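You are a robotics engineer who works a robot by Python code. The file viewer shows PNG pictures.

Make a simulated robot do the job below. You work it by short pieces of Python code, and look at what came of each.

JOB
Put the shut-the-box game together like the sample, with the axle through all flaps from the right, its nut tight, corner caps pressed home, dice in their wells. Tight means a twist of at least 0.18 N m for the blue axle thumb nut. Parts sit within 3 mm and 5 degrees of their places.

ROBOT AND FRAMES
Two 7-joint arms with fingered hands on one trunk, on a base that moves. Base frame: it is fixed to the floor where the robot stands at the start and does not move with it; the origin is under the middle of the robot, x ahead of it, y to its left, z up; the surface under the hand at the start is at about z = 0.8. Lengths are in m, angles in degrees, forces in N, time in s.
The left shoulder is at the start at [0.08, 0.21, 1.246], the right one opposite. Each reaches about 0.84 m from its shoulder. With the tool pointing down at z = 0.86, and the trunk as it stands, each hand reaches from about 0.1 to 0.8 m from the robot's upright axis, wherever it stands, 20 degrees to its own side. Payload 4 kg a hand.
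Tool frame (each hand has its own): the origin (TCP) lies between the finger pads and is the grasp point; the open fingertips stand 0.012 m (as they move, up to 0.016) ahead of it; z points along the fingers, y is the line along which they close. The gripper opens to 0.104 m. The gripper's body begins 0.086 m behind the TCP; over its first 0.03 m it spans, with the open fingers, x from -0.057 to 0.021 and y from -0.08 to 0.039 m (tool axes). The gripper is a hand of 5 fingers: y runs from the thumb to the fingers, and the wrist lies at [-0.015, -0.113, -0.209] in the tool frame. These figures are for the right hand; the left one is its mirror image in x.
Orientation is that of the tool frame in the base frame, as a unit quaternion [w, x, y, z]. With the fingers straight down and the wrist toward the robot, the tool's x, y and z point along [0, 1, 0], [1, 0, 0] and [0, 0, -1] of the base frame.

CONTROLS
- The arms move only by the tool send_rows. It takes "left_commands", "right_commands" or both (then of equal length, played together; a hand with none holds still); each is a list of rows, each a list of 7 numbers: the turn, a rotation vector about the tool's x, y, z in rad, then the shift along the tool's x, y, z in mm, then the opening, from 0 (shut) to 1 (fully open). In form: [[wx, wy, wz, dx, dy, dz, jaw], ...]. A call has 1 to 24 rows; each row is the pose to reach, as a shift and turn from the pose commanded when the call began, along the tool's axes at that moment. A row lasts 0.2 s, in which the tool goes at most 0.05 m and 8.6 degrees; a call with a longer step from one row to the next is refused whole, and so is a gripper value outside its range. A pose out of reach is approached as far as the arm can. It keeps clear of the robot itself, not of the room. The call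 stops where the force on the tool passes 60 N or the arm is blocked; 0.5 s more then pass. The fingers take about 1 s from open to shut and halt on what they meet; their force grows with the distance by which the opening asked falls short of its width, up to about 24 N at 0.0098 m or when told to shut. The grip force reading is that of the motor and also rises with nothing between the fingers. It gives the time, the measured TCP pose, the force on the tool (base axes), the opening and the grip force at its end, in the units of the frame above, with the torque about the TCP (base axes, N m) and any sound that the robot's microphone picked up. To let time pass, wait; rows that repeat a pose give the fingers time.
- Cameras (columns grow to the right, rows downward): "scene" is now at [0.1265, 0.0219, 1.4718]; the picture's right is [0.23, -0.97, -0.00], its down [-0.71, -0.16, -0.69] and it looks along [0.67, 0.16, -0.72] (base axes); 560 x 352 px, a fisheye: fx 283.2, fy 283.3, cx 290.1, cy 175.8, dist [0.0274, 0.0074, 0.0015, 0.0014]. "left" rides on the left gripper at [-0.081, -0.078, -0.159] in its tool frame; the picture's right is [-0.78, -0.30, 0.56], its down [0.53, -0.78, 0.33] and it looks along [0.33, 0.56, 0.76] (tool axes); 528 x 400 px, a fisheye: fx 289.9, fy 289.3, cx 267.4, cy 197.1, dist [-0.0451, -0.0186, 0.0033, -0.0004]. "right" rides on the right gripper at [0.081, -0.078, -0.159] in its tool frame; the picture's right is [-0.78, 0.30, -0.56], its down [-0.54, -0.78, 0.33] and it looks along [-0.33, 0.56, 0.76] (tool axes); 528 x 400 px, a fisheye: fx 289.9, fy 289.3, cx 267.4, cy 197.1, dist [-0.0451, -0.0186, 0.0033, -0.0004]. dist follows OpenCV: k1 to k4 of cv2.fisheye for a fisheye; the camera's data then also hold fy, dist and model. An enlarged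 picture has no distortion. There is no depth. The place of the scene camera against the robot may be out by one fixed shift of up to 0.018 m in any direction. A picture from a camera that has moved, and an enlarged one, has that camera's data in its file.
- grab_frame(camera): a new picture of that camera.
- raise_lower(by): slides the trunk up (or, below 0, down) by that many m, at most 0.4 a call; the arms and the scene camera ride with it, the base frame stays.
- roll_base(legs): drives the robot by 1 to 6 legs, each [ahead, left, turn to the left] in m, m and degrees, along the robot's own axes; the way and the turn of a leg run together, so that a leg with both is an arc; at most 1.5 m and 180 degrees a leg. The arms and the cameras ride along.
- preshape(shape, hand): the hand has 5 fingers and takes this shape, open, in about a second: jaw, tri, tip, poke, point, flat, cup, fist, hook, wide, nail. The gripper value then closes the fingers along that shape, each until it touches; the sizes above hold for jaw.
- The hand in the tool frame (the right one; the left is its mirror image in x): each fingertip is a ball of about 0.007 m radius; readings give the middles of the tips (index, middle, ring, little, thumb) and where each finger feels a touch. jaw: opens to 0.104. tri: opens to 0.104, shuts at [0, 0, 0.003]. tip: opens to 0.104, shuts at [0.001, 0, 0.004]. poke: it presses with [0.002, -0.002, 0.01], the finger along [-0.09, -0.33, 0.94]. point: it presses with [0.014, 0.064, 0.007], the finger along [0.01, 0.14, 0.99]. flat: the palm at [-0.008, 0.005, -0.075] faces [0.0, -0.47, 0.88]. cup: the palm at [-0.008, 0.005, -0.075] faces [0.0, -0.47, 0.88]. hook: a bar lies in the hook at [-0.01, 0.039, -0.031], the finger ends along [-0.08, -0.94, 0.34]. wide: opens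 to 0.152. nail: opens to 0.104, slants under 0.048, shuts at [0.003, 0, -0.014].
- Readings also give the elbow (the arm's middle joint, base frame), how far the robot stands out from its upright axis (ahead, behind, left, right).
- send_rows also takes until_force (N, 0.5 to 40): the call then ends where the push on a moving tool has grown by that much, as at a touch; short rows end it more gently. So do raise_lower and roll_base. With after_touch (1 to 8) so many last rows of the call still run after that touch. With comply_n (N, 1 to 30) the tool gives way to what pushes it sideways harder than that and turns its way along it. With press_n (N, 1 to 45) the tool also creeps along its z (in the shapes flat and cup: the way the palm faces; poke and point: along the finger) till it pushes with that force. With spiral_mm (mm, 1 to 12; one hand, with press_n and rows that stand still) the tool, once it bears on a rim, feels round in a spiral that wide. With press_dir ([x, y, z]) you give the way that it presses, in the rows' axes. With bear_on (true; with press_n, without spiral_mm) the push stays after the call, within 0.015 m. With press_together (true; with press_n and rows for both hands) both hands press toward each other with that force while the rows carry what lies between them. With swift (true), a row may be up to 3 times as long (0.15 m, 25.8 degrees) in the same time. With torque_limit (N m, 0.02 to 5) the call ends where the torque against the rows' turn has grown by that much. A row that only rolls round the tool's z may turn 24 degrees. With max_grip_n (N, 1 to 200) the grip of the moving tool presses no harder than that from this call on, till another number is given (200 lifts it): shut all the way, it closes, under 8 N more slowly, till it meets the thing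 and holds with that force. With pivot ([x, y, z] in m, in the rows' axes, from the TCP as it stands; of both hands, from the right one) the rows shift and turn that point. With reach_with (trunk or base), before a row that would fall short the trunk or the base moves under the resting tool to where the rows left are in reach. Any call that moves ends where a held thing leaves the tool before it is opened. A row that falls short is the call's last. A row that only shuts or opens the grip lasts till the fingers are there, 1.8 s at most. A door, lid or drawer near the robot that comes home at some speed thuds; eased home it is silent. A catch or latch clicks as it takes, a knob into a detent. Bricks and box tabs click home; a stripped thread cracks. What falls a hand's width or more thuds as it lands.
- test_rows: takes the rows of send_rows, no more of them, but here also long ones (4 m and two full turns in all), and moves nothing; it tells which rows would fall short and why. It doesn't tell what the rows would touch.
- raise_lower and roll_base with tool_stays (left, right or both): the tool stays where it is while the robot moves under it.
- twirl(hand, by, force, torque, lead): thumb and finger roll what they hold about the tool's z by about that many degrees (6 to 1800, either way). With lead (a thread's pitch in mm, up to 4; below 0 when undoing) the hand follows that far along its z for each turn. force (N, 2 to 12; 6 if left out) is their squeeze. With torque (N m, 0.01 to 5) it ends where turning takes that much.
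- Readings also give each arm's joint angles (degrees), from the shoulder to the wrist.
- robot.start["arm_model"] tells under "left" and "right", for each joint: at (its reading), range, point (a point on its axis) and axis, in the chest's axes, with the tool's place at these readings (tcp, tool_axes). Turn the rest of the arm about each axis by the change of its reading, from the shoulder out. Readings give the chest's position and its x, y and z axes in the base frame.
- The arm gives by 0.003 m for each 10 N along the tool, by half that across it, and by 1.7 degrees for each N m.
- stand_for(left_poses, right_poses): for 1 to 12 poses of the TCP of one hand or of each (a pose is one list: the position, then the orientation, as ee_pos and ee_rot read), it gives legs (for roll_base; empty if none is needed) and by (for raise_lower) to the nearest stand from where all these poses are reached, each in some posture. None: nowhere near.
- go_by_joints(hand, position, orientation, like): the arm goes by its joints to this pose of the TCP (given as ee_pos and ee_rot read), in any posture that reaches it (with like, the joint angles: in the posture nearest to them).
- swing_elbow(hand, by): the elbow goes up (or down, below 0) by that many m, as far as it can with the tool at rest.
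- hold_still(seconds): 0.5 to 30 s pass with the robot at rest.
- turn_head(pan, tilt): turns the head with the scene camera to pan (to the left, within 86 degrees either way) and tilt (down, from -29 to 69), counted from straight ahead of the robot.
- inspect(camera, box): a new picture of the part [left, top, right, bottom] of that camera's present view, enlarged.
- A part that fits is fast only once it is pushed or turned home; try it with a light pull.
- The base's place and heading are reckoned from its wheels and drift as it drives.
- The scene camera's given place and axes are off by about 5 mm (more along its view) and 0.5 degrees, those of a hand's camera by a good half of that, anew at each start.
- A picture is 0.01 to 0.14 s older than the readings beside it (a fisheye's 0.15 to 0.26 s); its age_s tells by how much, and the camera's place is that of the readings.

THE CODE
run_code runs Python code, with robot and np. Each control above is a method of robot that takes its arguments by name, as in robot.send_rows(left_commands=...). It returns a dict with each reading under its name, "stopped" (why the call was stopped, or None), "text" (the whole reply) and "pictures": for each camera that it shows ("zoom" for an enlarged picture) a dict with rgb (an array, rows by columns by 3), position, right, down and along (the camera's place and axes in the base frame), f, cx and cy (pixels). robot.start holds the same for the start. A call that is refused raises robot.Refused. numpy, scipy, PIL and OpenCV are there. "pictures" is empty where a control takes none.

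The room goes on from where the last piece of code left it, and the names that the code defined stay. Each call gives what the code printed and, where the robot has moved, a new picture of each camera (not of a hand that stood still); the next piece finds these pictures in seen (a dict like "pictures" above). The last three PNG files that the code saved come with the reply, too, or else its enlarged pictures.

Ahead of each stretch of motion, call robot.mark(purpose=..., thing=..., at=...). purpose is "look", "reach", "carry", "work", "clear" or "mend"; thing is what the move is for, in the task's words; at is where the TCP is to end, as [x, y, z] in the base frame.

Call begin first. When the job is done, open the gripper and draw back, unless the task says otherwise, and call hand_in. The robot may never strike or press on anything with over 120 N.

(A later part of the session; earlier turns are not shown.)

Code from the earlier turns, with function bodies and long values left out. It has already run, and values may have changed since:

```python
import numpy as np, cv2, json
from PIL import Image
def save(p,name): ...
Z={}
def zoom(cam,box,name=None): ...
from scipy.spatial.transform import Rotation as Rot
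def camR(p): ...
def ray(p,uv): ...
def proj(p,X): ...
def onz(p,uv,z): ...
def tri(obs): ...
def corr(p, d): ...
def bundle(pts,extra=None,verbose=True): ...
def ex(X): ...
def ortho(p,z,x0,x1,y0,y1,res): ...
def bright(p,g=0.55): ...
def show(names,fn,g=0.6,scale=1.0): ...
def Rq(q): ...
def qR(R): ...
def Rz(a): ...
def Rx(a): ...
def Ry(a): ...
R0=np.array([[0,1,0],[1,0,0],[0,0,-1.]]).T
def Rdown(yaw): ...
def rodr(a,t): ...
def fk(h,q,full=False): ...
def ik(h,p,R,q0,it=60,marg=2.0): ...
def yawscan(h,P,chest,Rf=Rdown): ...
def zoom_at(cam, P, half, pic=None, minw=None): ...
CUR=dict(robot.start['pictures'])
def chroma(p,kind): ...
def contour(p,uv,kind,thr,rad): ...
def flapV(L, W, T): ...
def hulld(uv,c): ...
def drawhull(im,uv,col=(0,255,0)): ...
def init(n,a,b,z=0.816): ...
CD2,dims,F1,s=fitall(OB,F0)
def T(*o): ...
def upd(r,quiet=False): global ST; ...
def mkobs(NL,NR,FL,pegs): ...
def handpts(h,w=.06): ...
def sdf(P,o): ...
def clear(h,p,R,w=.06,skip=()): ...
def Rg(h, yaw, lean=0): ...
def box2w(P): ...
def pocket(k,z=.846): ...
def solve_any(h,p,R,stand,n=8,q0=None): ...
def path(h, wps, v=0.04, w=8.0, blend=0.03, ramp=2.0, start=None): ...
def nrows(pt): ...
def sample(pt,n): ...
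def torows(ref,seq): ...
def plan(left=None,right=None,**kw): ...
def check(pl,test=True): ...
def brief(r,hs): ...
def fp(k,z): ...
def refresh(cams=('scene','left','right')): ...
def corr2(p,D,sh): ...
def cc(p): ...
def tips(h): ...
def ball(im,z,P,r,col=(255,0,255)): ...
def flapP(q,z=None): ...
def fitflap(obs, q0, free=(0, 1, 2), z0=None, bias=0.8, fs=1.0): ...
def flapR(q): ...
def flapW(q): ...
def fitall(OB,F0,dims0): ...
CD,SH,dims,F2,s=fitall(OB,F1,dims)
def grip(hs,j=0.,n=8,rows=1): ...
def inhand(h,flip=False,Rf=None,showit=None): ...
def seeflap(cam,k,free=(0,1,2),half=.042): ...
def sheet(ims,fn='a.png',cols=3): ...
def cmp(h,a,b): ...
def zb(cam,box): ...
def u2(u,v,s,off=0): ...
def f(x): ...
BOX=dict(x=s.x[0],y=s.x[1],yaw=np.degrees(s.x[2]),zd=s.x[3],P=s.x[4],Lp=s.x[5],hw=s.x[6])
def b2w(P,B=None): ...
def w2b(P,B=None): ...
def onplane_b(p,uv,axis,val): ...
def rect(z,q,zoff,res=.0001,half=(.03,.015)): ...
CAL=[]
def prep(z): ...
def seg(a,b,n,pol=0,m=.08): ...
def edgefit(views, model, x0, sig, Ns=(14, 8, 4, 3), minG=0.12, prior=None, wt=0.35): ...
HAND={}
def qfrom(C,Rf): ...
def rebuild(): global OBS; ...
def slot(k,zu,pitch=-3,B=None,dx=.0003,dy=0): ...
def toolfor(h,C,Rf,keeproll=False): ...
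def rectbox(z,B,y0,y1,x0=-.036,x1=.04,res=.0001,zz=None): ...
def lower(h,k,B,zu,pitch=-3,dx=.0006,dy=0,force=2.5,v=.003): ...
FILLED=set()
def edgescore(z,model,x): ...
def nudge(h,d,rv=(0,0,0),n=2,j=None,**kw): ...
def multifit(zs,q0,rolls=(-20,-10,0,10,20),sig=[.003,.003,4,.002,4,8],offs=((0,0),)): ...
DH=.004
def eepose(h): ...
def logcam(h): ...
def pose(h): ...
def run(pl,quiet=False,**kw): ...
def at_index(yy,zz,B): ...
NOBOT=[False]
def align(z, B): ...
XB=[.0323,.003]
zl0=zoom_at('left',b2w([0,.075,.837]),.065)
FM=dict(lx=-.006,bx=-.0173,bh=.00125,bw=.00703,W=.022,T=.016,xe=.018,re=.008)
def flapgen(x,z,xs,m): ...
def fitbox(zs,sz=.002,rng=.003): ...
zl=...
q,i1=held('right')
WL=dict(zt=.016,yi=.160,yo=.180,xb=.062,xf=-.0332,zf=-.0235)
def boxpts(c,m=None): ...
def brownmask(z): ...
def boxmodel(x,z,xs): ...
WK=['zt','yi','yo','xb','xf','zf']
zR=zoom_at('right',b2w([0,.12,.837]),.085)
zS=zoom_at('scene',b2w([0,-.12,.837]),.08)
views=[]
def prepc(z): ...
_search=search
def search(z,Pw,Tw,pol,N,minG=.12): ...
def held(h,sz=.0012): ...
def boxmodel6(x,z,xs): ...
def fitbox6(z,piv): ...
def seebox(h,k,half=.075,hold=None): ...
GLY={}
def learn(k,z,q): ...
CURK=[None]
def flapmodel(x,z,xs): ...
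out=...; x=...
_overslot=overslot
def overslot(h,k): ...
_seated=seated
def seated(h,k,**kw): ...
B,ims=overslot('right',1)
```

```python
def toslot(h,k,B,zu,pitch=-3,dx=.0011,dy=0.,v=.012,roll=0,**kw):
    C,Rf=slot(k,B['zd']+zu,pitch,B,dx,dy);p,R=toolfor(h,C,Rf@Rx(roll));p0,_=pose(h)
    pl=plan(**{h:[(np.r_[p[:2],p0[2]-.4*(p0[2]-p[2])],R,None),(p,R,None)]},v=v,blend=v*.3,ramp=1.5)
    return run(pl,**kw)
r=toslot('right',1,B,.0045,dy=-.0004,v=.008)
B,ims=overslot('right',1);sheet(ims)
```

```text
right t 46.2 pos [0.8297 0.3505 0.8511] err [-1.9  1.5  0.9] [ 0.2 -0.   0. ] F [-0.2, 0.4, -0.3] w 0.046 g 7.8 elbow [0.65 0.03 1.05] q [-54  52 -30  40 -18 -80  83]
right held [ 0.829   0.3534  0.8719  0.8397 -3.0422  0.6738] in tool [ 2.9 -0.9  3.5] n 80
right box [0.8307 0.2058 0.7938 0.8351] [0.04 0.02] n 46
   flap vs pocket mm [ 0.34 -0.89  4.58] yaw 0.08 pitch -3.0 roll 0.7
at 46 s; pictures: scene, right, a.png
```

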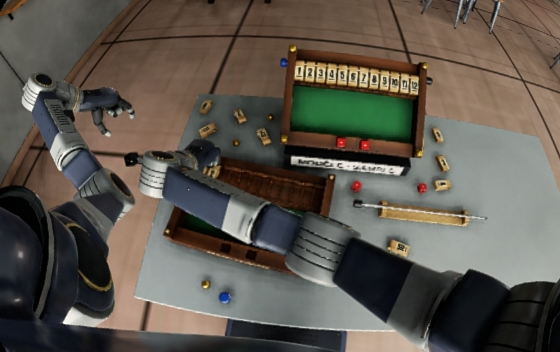

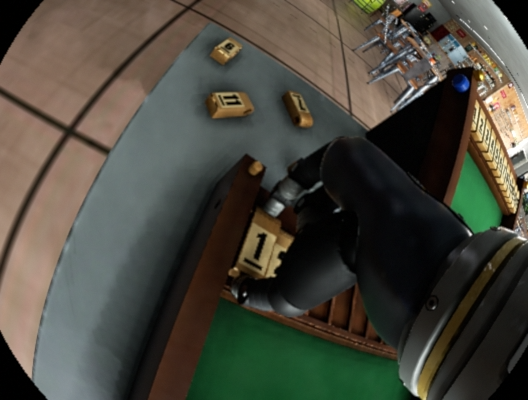

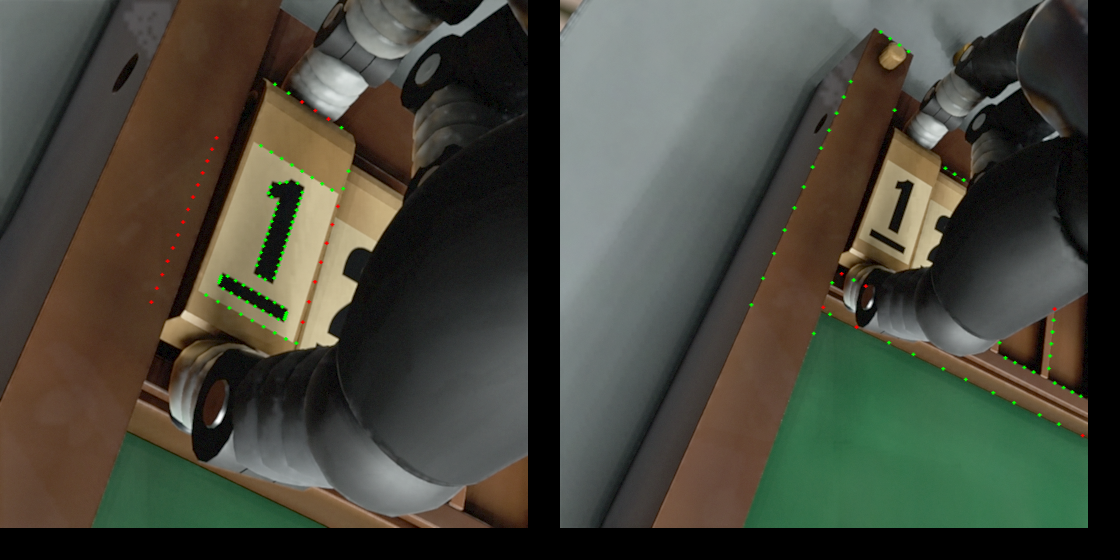

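```python
r=toslot('right',1,B,.0012,dy=.0004,v=.003)
B,ims=overslot('right',1);sheet(ims)
```

```text
right t 47.0 pos [0.8307 0.3515 0.8487] err [ 0.3 -0.4  0.9] [ 0.2 -0.1  0.1] F [-0.6, 0.4, 1.6] w 0.046 g 8.2 elbow [0.65 0.04 1.05] q [-55  52 -30  38 -18 -79  83]
right held [ 0.8299  0.3544  0.7896  0.8374 -2.9312 -0.266 ] in tool [ 3.  -1.   3.3] n 88
right box [0.8305 0.2062 0.7264 0.8345] [0.07 0.  ] n 49
   flap vs pocket mm [ 1.25 -0.26  2.86] yaw 0.06 pitch -2.9 roll -0.3
at 47 s; pictures: scene, a.png
```

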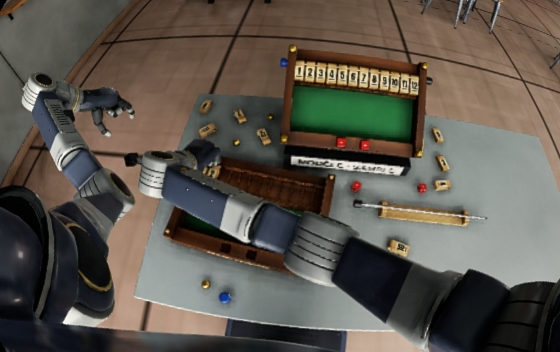

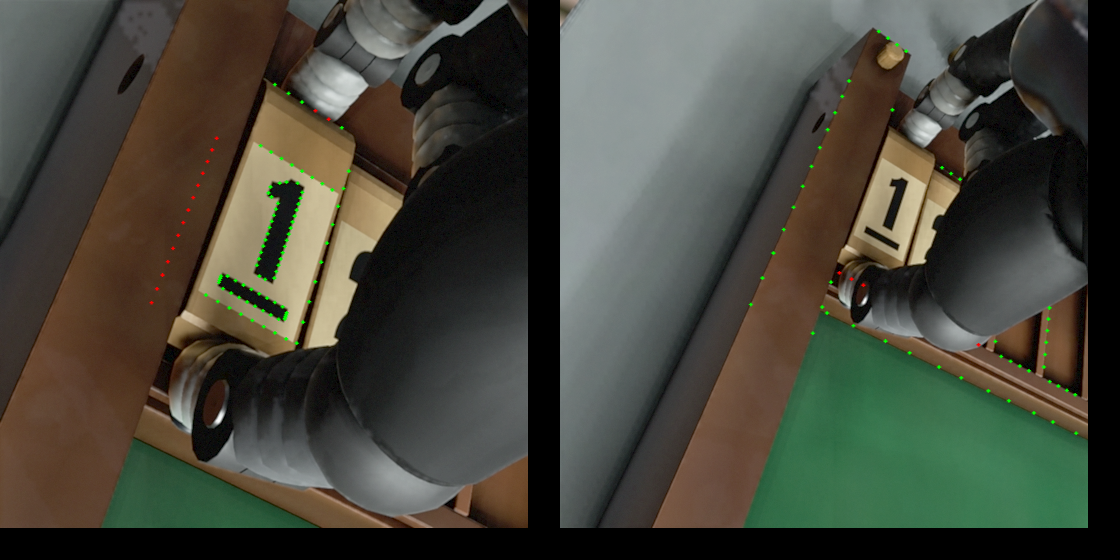

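```python
r=nudge('right',[0,.0007,0],n=1)
B,ims=overslot('right',1)
```

```text
right t 47.3 pos [0.8307 0.3515 0.8486] err [ 0.1 -0.7 -0.1] [-0.   0.1 -0. ] F [-0.2, -0.1, 1.7] w 0.046 g 8.6 elbow [0.65 0.03 1.05] q [-55  52 -30  38 -18 -79  83]
right held [ 0.8299  0.3542  0.973   0.8373 -2.6648 -2.3189] in tool [ 2.8 -1.1  3.3] n 88
right box [0.8306 0.2057 0.7234 0.8349] [0.05 0.01] n 49
   flap vs pocket mm [ 1.21 -0.    2.44] yaw 0.25 pitch -2.7 roll -2.3
at 47 s; pictures: scene, 253_zoom.png, 254_zoom.png
```

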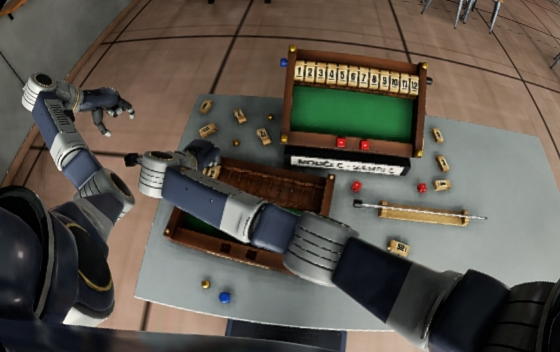

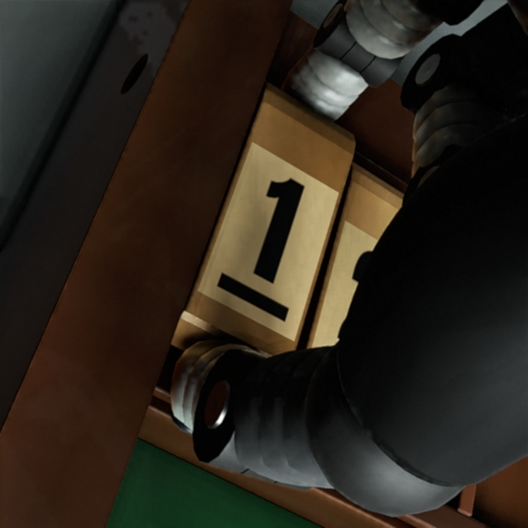

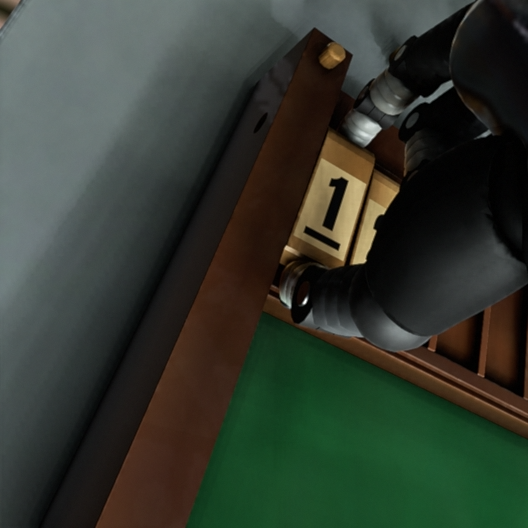

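```python
def release(h,k,up=.03,j=.6):
    robot.mark(purpose='clear',thing='flap %d'%k,at=list(pose(h)[0]+[0,0,up]))
    p,R=pose(h);r=run({h:[(p,R,j-.04),(p+[0,0,up*.15],R,j),(p+[0,0,up*.6],R,j),(p+[0,0,up],R,j)]})
    B,q,ims=seated(h,k);return B,q,ims
B,q,ims=release('right',1);sheet(ims)
```

```text
right t 49.2 pos [0.8319 0.3514 0.8777] err [ 1.1 -0.1 -1. ] [ 0.1 -0.1  0.1] F [-0.2, 0.6, 0.2] w 0.0626 g 0.1 elbow [0.65 0.04 1.05] q [-54  53 -29  43 -18 -83  80]
right box [0.8266 0.205  0.74   0.8359] [ 0.02 -0.03] n 35
   flap 1 off its seat mm [-0.17  0.18  4.21] yaw 0.4 pitch -1.1 roll -11.0 n 45
at 49 s; pictures: scene, right, a.png
```

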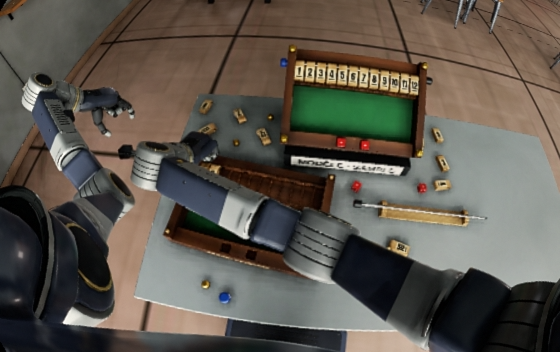

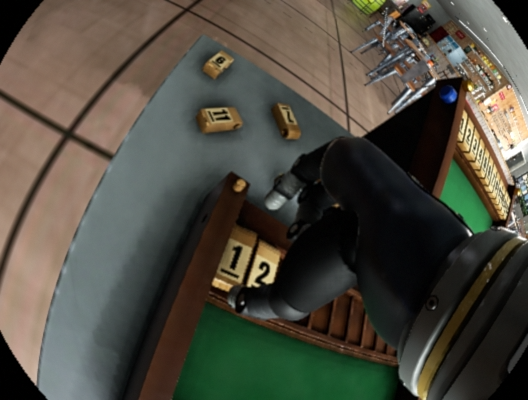

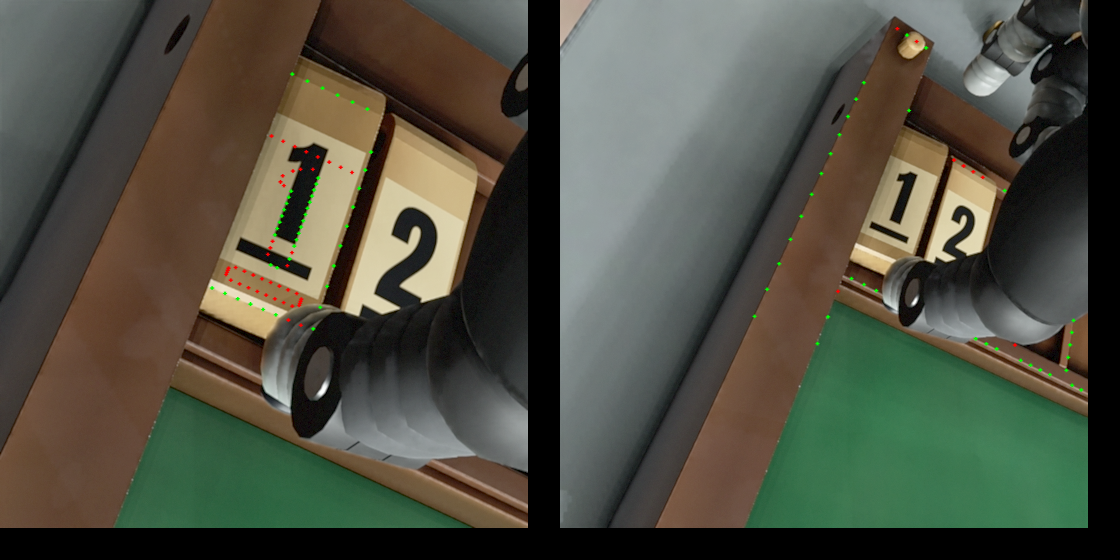

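```python
BOX.update(x=.8308,y=.2048,yaw=.74,zd=.835)
def fitbox(zs,sz=.002,rng=.004):
    x0=np.array([BOX['x'],BOX['y'],BOX['yaw'],BOX['zd']]);best=x0.copy()
    for ax in(0,1,0):
        c=[]
        for d in np.arange(-rng,rng+1e-9,.0003):
            x=best.copy();x[ax]=x0[ax]+d;sc=0
            for z in zs:
                P,T_,pol=boxmodel(x,z,x0);q=cc(z);uv=proj(q,P);t=proj(q,P+T_*1e-4)-uv;t/=np.linalg.norm(t,axis=1)[:,None];n=np.c_[t[:,1],-t[:,0]]*2.5
                g=prep(z);f_=lambda u:cv2.remap(g,u[None,:,0].astype(np.float32),u[None,:,1].astype(np.float32),cv2.INTER_LINEAR,borderMode=cv2.BORDER_REPLICATE)[0]
                D=f_(uv+n)-f_(uv-n);sc+=np.where(pol==0,np.clip(np.abs(D[:,0]-D[:,1]),0,3)*2+np.clip(np.abs(D.mean(1)),0,1.5),np.clip(D.mean(1)*pol,-1,2)).sum()
            c.append((sc,x[ax]))
        best[ax]=max(c)[1]
    x,out=edgefit(zs,boxmodel,best,[.003,.003,.25,sz],Ns=(5,4,3),prior=x0)
    return dict(BOX,x=x[0],y=x[1],yaw=x[2],zd=x[3]),out
B,q,ims=seated('right',1);sheet(ims)
```

```text
right box [0.8313 0.2051 0.7023 0.8359] [0.   0.01] n 47
   flap 1 off its seat mm [ 0.24 -0.17  3.79] yaw -0.1 pitch -0.0 roll -12.2 n 90
at 49 s; pictures: a.png
```

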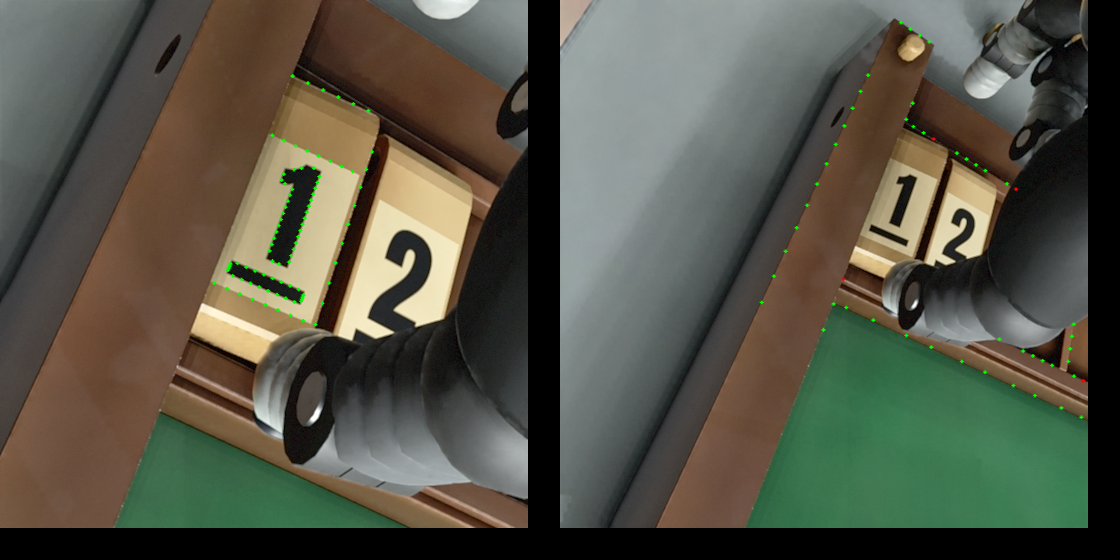

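```python
q1=q.copy();B1=dict(B)
CURK[0]=2;NOBOT[0]=True
C=slot(2,B['zd']-DH,B=B)[0];z=zoom_at('right',C,.045)
def rel(q,B,k): return (w2b([q[0],q[1],q[3]],B)-[0,(6.5-k)*B['P'],B['zd']-DH])*1000
for sig in([.002,.002,2,.003,.3,.3],[.002,.002,2,1e-5,.3,.3]):
    n,q,out=multifit([z],[C[0],C[1],B['yaw'],B['zd']-DH+.0005,0,0],rolls=(0,),sig=sig);print('right cam flap2',n,rel(q,B,2),q[2]-B['yaw'])
for sig in([.002,.002,2,.003,.3,.3],[.002,.002,2,1e-5,.3,.3]):
    n,q,o2=multifit([zl],[*slot(2,.83)[0][:2],.7,.8357-DH+.0005,0,0],rolls=(0,),sig=sig);print('left cam flap2',n,rel(q,dict(BOX,x=.830,y=.2045,yaw=.73,zd=.8357),2))
CURK[0]=1;z=zoom_at('right',slot(1,B['zd']-DH,B=B)[0],.045)
n,q,o3=multifit([z],np.r_[q1[:3],B['zd']-DH+.0028,0,-12],rolls=(0,),sig=[.002,.002,2,1e-5,.3,3]);print('flap1 at known height',n,rel(q,B,1),q[5])
NOBOT[0]=False
zs=zoom_at('scene',slot(2,.84)[0],.04);sheet([out[0][0],o3[0][0],bright(zs)])
```

```text
right cam flap2 81 [0.4081 1.0236 1.0778] 0.31573088444512787
right cam flap2 82 [0.7138 0.7008 0.5001] 0.3302380723833047
left cam flap2 42 [ 0.6369 -0.0328  1.1662]
left cam flap2 35 [0.8426 1.0623 0.5   ]
flap1 at known height 90 [ 0.7399 -0.6129  2.8003] -12.412892608273633
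at 49 s; pictures: a.png
```

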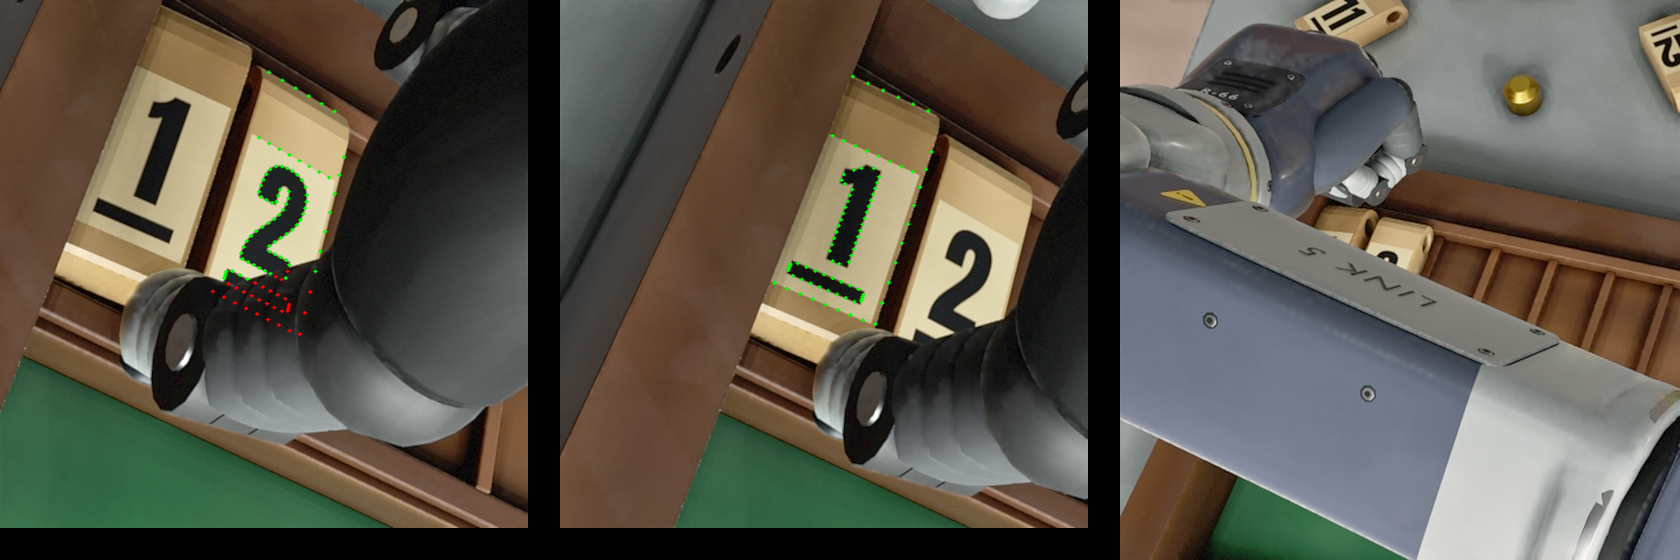

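```python
def debias(q,z,s=.005):
    q=np.array(q,float);C=np.r_[q[:2],q[3]+.016];C2=C+(C-cc(z)['position'])*s;q[:2]=C2[:2];q[3]=C2[2]-.016;return q
def held(h,sz=.0012):
    p,R=pose(h);t,Rt=HAND[h];C=p+R@t;z=zoom_at(h,C,.045);q0=qfrom(C,R@Rt)
    n,q,out=multifit([z],q0,rolls=(0,),sig=[.003,.003,4,.002,3,8],offs=((0,0),(.002,0),(-.002,0),(0,.002),(0,-.002)))
    if n<85:
        n2,q2,out2=multifit([z],q0,rolls=(-10,10),sig=[.003,.003,4,.003,4,8],offs=((0,0),(.003,0),(-.003,0),(0,.003),(0,-.003)))
        if n2>n:n,q,out=n2,q2,out2
    q=debias(q,z);C=np.r_[q[:2],q[3]+dims[2]/2];t=R.T@(C-p);HAND[h]=(t,R.T@flapR(q))
    print(h,'held',q,'in tool',np.round(t*1000,1),'n',n);return q,[o[0] for o in out]
def seated(h,k,rolls=(-11,0,11)):
    CURK[0]=k;B,i2=seebox(h,k,hold=np.r_[b2w([0,(6.5-k)*BOX['P'],0])[:2],BOX['yaw'],.833,0,0])
    C=slot(k,B['zd']-DH,B=B)[0];z=zoom_at(h,C,.045);NOBOT[0]=True
    n,q,out=multifit([z],[C[0],C[1],B['yaw'],B['zd']-DH+.0015,0,0],rolls=rolls,sig=[.002,.002,3,.002,3,6]);NOBOT[0]=False;q=debias(q,z)
    print('   flap',k,'off its seat mm',np.round(rel(q,B,k),2),'yaw',round(q[2]-B['yaw'],1),'pitch',round(q[4],1),'roll',round(q[5],1),'n',n)
    return B,q,[out[0][0],i2]
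robot.mark(purpose='mend',thing='flap 1, leaning on a divider',at=list(slot(1,.84)[0]))
B=B1;Rp=Rz(B['yaw'])@Ry(-3.7)@R0;P=b2w([.0008,5.5*.027-.005,B['zd']+.0137],B)
r=run(plan(right=[(P+[0,0,.010],Rp,.58),(P,None,.58)],v=.01,blend=.003))
B,im=seebox('right',1,hold=q1);print((w2b(tips('right'),B)-[0,5.5*.027,B['zd']])*1000,r['right_fingertips'][0],r['right_fingertips'][4])
```

```text
right t 50.5 pos [0.83   0.3489 0.8483] err [-0.3  0.4 -1.3] [-0.3  0.1 -0.2] F [0.0, 0.1, 0.3] w 0.0614 g 0.1 elbow [0.65 0.03 1.05] q [-55  52 -29  38 -18 -80  82]
right box [0.8316 0.2053 0.8332 0.832 ] [0.01 0.04] n 42
[[ 38.9183  -4.86    14.2877]
 [-37.1113  -4.3004  10.8068]] [0.0002, 0.0382, 0.0044] [0.0004, -0.0379, 0.0031]
at 51 s; pictures: scene, right, 270_zoom.png
```

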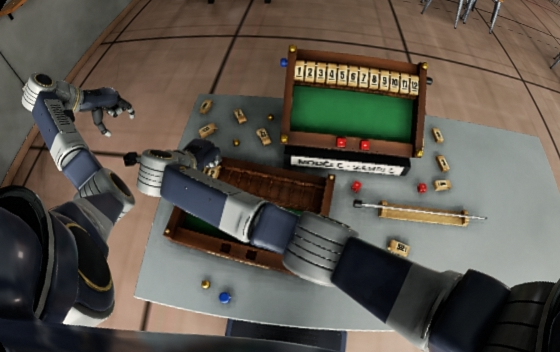

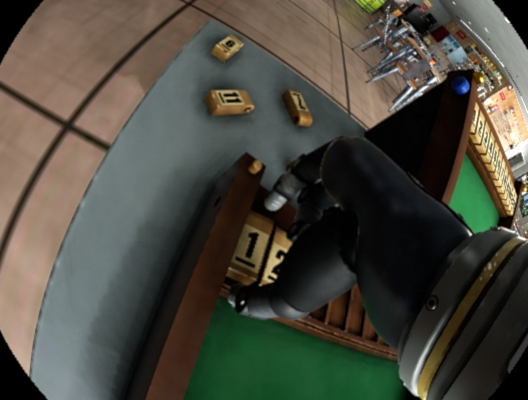

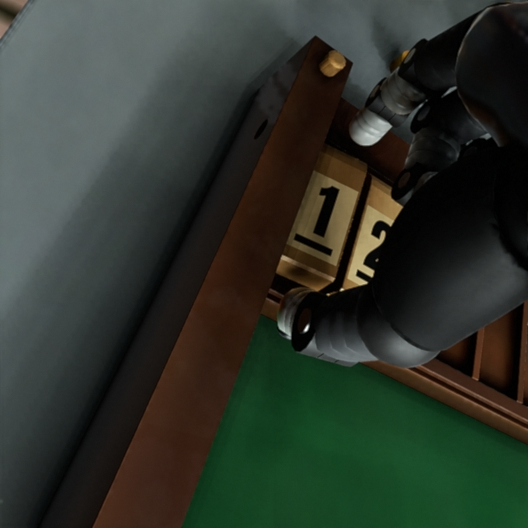

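```python
p,R=pose('right')
r=run({'right':[(p,R,.54),(p+[0,0,-.001],R,.53),(p+[0,0,-.002],R,.53),(p+[0,0,-.003],R,.53),(p+[0,0,-.004],R,.53)]},until_force=2.2)
r=grip(['right'],n=7);refresh(['right'])
p,R=pose('right');C=b2w([.0007,5.5*.027-.0008,.835-DH+.0025+.008]);HAND['right']=(R.T@(C-p),R.T@Rz(.7)@Rx(-12))
B,ims=overslot('right',1);sheet(ims)
```

```text
right t 52.2 pos [0.8305 0.3488 0.8452] err [ 0.5 -0.2  1. ] [ 0.2  0.1 -0.1] F [-0.1, 0.4, 1.6] w 0.0552 g 0.2 elbow [0.65 0.04 1.05] q [-55  52 -29  38 -18 -79  83]
right t 52.9 pos [0.8296, 0.3491, 0.8459] F [-1.8, 0.6, 3.9] w 0.0492 g 4.2 elbow [0.6452, 0.0355, 1.0464] q [-55.0, 52.1, -29.1, 38.2, -17.8, -79.4, 82.6]
{'left_mean force': [-0.09, 0.16, -0.04], 'right_mean force': [-0.39, 0.38, 2.03], 'right_touch': [[0.0, 0.0286, 0.0079], None, None, None, [-0.0004, -0.0313, 0.0076]], "right joints allow a turn about the tool's z of": [20.0, -130.0]}
  tips [[-0.0001, 0.0308, 0.0046], [-0.0014, -0.0344, 0.0026]]
right held [  0.8295   0.3539   0.3877   0.834    0.6127 -12.0439] in tool [ 5.1 -1.1  3.7] n 89
right box [0.8327 0.2057 0.7927 0.8344] [0.05 0.02] n 44
   flap vs pocket mm [-1.12 -0.25 -0.35] yaw -0.41 pitch 0.6 roll -12.0
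at 53 s; pictures: scene, right, a.png
```

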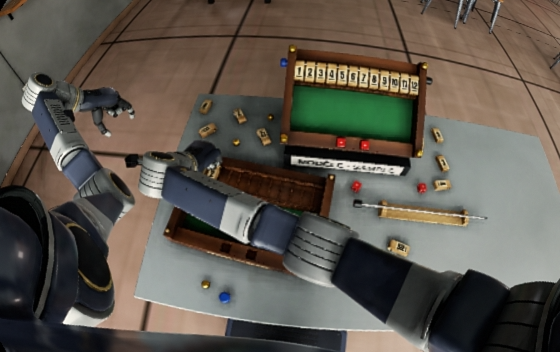

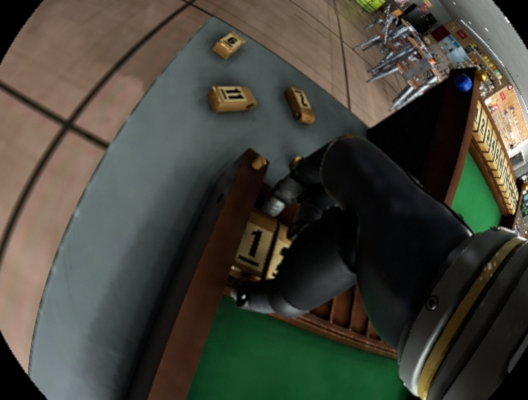

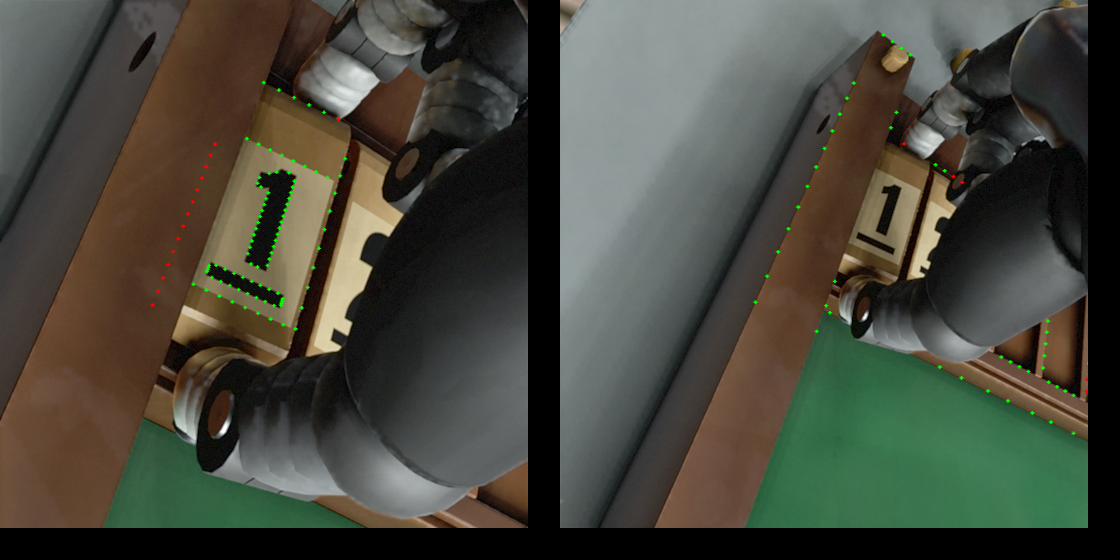

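```python
p,R=pose('right')
r=run({'right':[(p+[0,0,dz*.001],R,0.) for dz in(.7,1.4,2,2,2)]});print(r.get('right_touch'))
B,ims=overslot('right',1);sheet(ims)
```

```text
right t 54.2 pos [0.8296 0.348  0.8478] err [-0.8 -0.9 -0. ] [-0.2  0.  -0.2] F [1.3, -0.5, -0.1] w 0.0464 g 6.8 elbow [0.65 0.04 1.05] q [-55  52 -29  38 -18 -80  82]
[[0.0002, 0.0265, 0.0047], None, None, None, [0.0004, -0.0283, 0.004]]
right held [  0.8282   0.3531   0.1397   0.836    0.7639 -13.0749] in tool [ 5.1 -1.6  3.7] n 88
right box [0.8308 0.205  0.7389 0.8358] [0.01 0.02] n 46
   flap vs pocket mm [-0.65 -0.36  0.2 ] yaw -0.6 pitch 0.8 roll -13.1
at 54 s; pictures: scene, a.png
```

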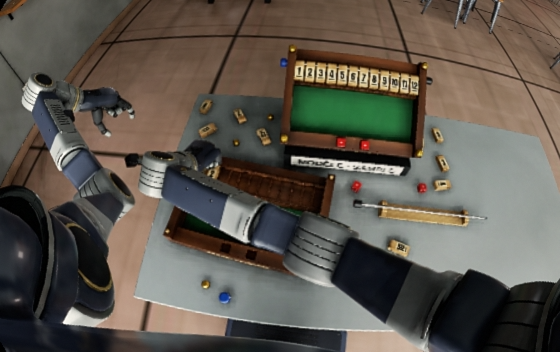

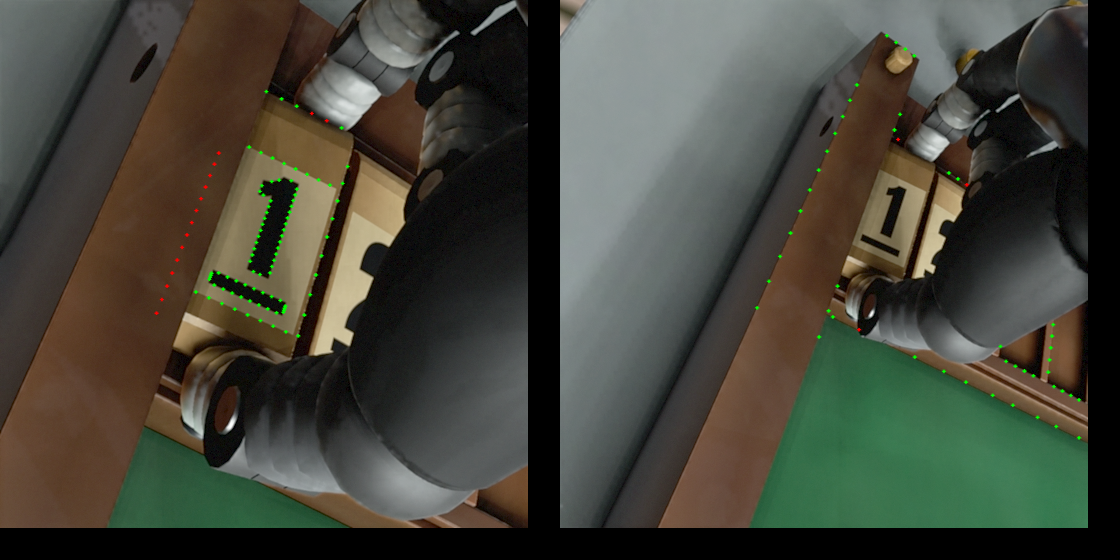

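```python
C,Rf=slot(1,B['zd']+.003,-1,B,.0008,-.0003);p,R=toolfor('right',C,Rf);p0,R0_=pose('right')
pl=plan(right=[(p0+[0,0,.002],None,None),(p,R,None)],v=.003,w=4,blend=.001,ramp=1);check(pl,False);r=run(pl)
B,ims=overslot('right',1);sheet(ims)
```

```text
right rows 5 clearance ((8, 'tip', 'wall'), 0)
right t 55.7 pos [0.8304 0.3474 0.8486] err [-0.7 -0.  -0.8] [-0.1 -0.2 -0.1] F [0.5, -0.4, 0.0] w 0.0458 g 7.4 elbow [ 0.65 -0.01  1.01] q [-48  42 -32  54 -20 -74  88]
right held [ 0.8291  0.3531  0.3519  0.8375 -1.577   0.0864] in tool [ 5.  -1.6  4.2] n 88
right box [0.8302 0.2043 0.6965 0.835 ] [0.04 0.01] n 38
   flap vs pocket mm [0.68 0.32 2.45] yaw -0.34 pitch -1.6 roll 0.1
at 56 s; pictures: scene, right, a.png
```

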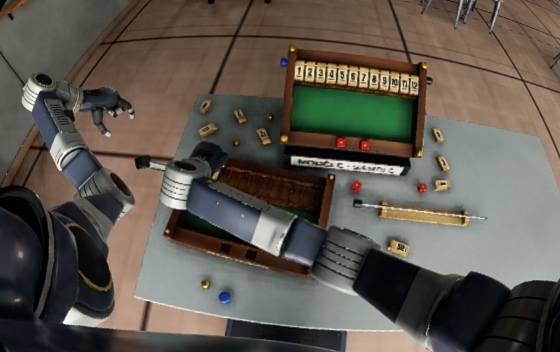

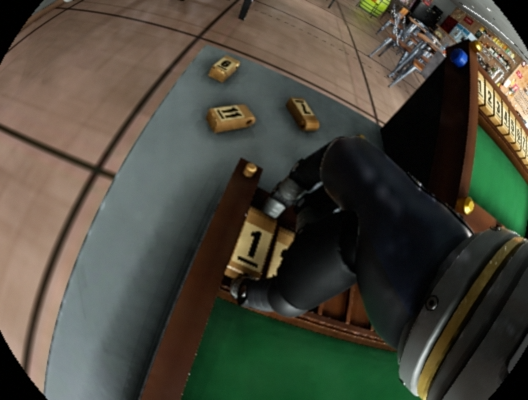

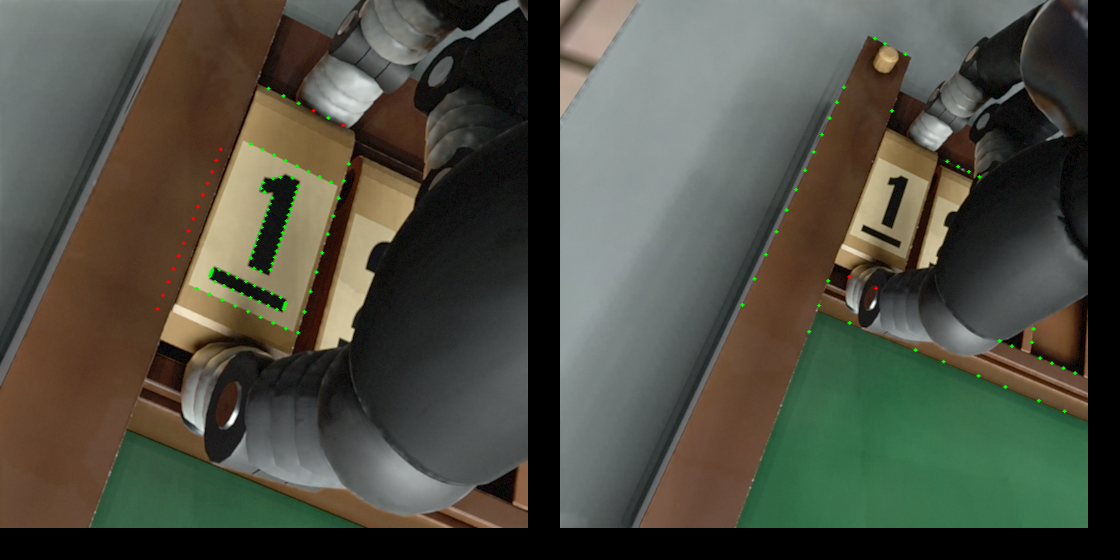

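```python
r=nudge('right',[0,.0008,-.0017],(0,0,.3),n=2)
B,ims=overslot('right',1);sheet(ims)
```

```text
right t 56.3 pos [0.8311 0.3483 0.8478] err [0.7 0.2 1. ] [-0.1  0.1  0.2] F [-1.5, -1.8, 1.4] w 0.0458 g 6.7 elbow [ 0.65 -0.01  1.01] q [-48  42 -32  54 -20 -73  88]
right held [ 0.8297  0.3541  0.7174  0.8367 -1.364   0.0699] in tool [ 5.  -1.6  4.2] n 87
right box [0.832  0.2058 1.0621 0.8343] [-0.06  0.05] n 37
   flap vs pocket mm [ 0.44 -0.15  2.47] yaw -0.34 pitch -1.4 roll 0.1
at 56 s; pictures: scene, a.png
```

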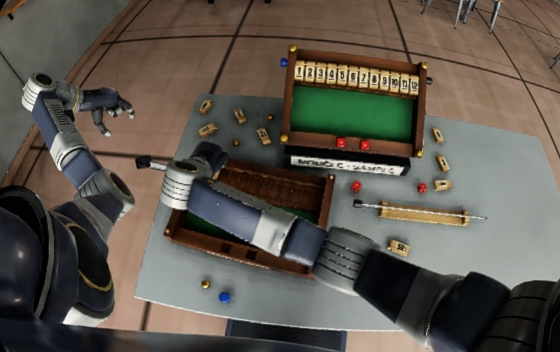

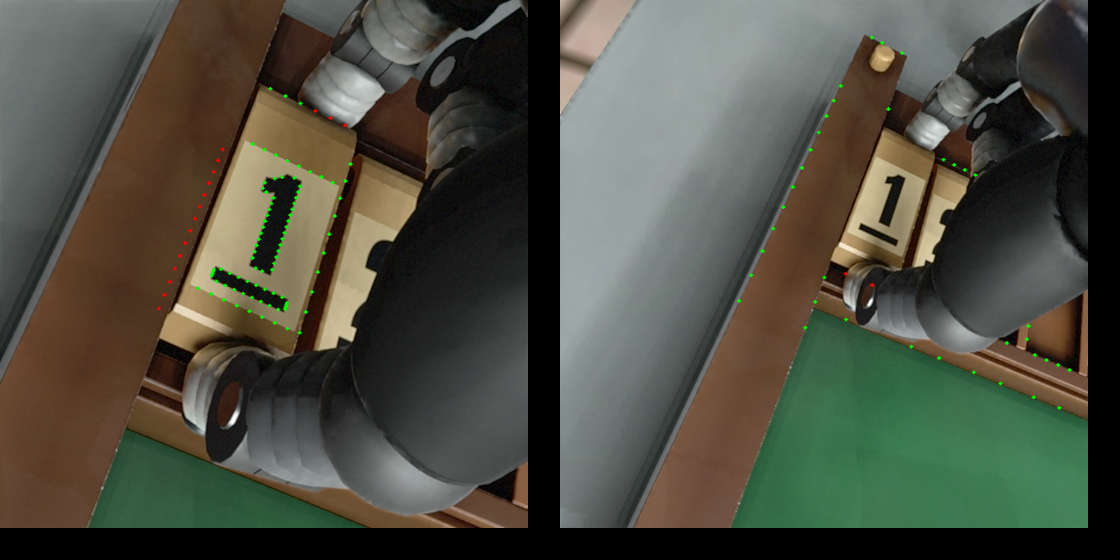

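```python
def scenebox():
    refresh(['scene']);zs=[zoom_at('scene',b2w([0,yy,.837]),.085) for yy in(-.11,.02)];B_,o=fitbox(zs,sz=.0007)
    print('scene box',np.array([B_[k_] for k_ in('x','y','yaw','zd')]),[a[1] for a in o]);return B_,[a[0] for a in o]
Bs,ims=scenebox()
z=zoom_at('right',b2w([0,.16,.853]),.034);zl_=zoom_at('left',slot(1,.84)[0],.05)
sheet([bright(z),bright(zl_),ims[0]])
print(upd(robot.hold_still(seconds=.5))['text'][:260] if False else '')
```

```text
scene box [0.8308 0.2042 0.7573 0.8343] [151, 138]
at 56 s; pictures: a.png
```

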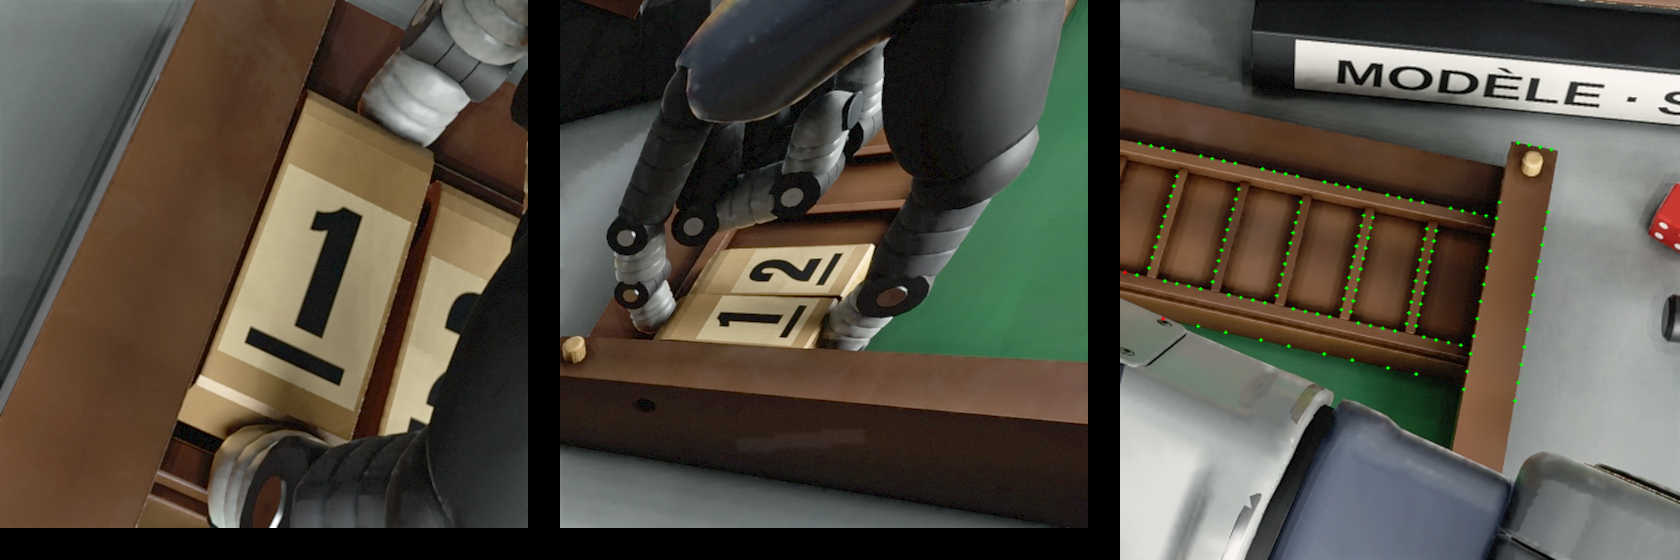

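```python
z0=z
p,R=pose('right');r=run({'right':[(p+[0,.0007,.0003],R,0.)]*3});print(r.get('right_mean force'))
z=zoom_at('right',b2w([0,.16,.853]),.034)
B,ims=overslot('right',1);sheet([bright(z0),bright(z)])
```

```text
right t 56.9 pos [0.831  0.3486 0.8478] err [-0.  -0.4 -0.4] [-0.   0.1 -0. ] F [-0.3, -0.9, 2.2] w 0.0458 g 7.1 elbow [ 0.65 -0.01  1.01] q [-48  42 -32  54 -20 -73  88]
[0.25, -1.28, 2.42]
right held [ 0.8298  0.3541  0.8104  0.8365 -1.4226 -0.5021] in tool [ 4.7 -1.5  4.3] n 88
right box [0.831  0.2052 0.7158 0.8349] [-0.    0.03] n 37
   flap vs pocket mm [0.66 0.39 1.56] yaw 0.09 pitch -1.4 roll -0.5
at 57 s; pictures: scene, a.png
```

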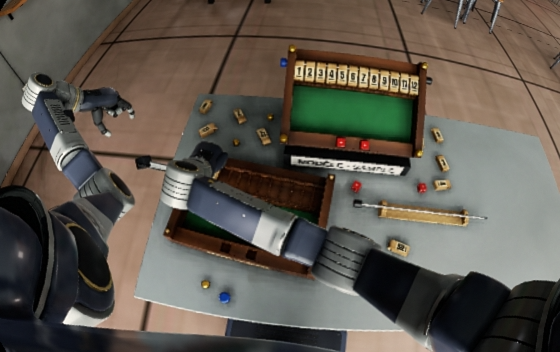

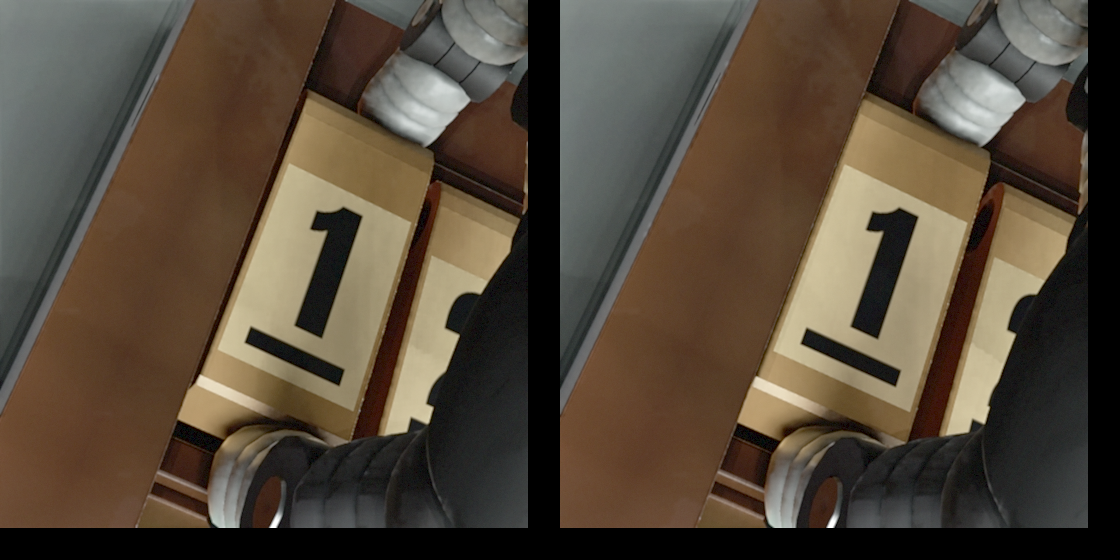

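```python
B,q,ims=release('right',1);sheet(ims)
```

```text
right t 59.0 pos [0.8313 0.3501 0.8781] err [0.2 1.4 0.3] [ 0.1  0.  -0.1] F [-0.8, -0.8, -0.2] w 0.0636 g 0.1 elbow [ 0.65 -0.01  1.02] q [-48  43 -31  58 -19 -77  85]
right box [0.8308 0.2062 0.6419 0.8366] [-0.03  0.01] n 41
   flap 1 off its seat mm [0.5  0.21 0.9 ] yaw -0.1 pitch 0.5 roll -1.1 n 90
at 59 s; pictures: scene, right, a.png
```

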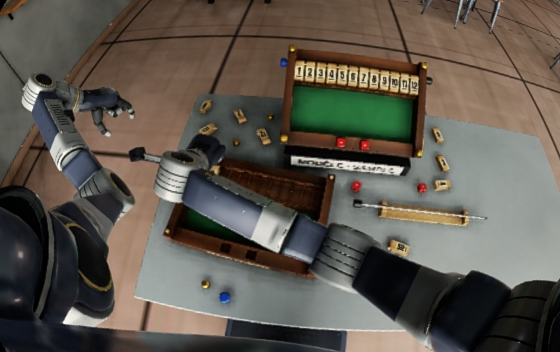

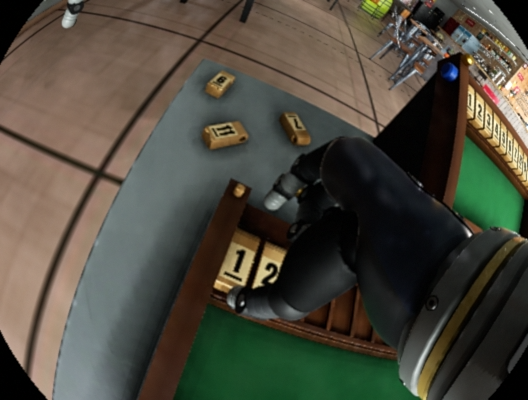

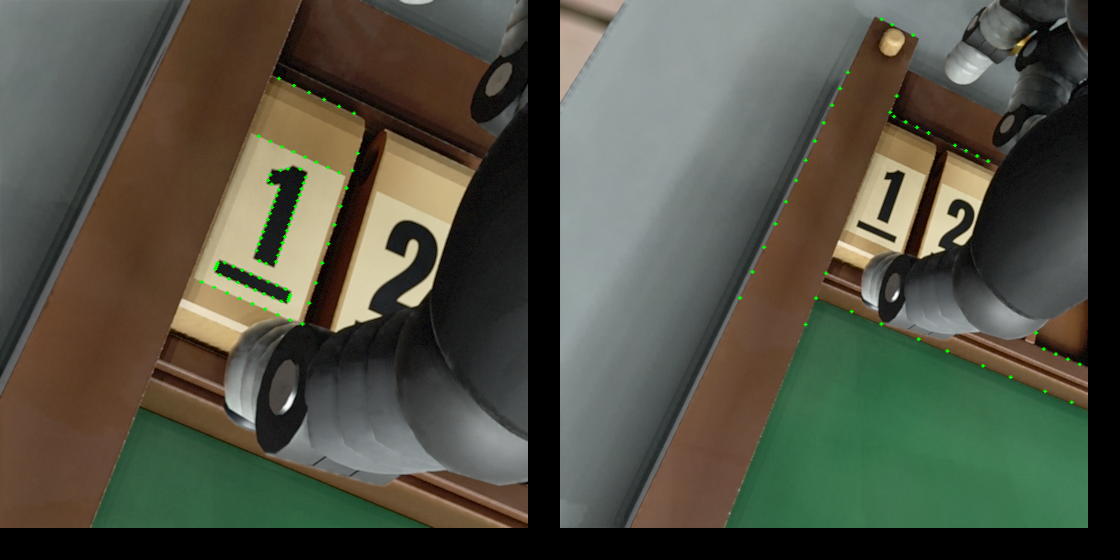

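```python
FILLED.add(1);refresh();ims=[]
for k in(3,4,5,9,10,6,7,11,12):
    F1[k]=[F1[k][0],F1[k][1]-.002,F1[k][2]-.4];q,im=seeflap('scene',k);F1[k]=list(q[:3]);ims.append(im[140:420,140:420])
Image.fromarray(np.vstack([np.hstack(ims[:5]),np.hstack(ims[5:]+[ims[0]*0])])).save('a.png')
zz=[zoom_at('scene',P,.03) for P in[(.925,.168,.912),(.98,-.167,.912),(1.155,-.138,1.043)]];sheet([bright(z) for z in zz],'b.png')
```

```text
scene flap 3 [ 1.0434 -0.2861 23.8173  0.8     0.      0.    ] res 0.56 moved [-4.5 -2.7] -0.1
scene flap 4 [  0.9666  -0.2848 -71.4148   0.8      0.       0.    ] res 0.51 moved [-4.4 -1.9] -0.3
scene flap 5 [ 1.1488 -0.2757 17.8396  0.8     0.      0.    ] res 0.56 moved [-4.5 -3.7] 0.7
scene flap 9 [  1.1872  -0.2133 -23.4999   0.8      0.       0.    ] res 117.38 moved [78.9 -0.5] -22.3
scene flap 10 [ 0.7594 -0.1622 78.307   0.8     0.      0.    ] res 0.36 moved [-2.9 -0.2] -0.2
scene flap 6 [ 1.0724  0.4605 -2.7296  0.8     0.      0.    ] res 0.13 moved [ 1.7 -3.6] -0.3
scene flap 7 [   1.0545    0.3375 -137.8743    0.8       0.        0.    ] res 0.32 moved [ 0.5 -3.6] 0.6
scene flap 11 [  0.9811   0.4134 -39.7262   0.8      0.       0.    ] res 0.44 moved [ 2.8 -1.2] 3.8
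scene flap 12 [   0.9948    0.2424 -140.2584    0.8       0.        0.    ] res 0.46 moved [-0.1 -2.8] 0.7
at 59 s; pictures: a.png, b.png
```

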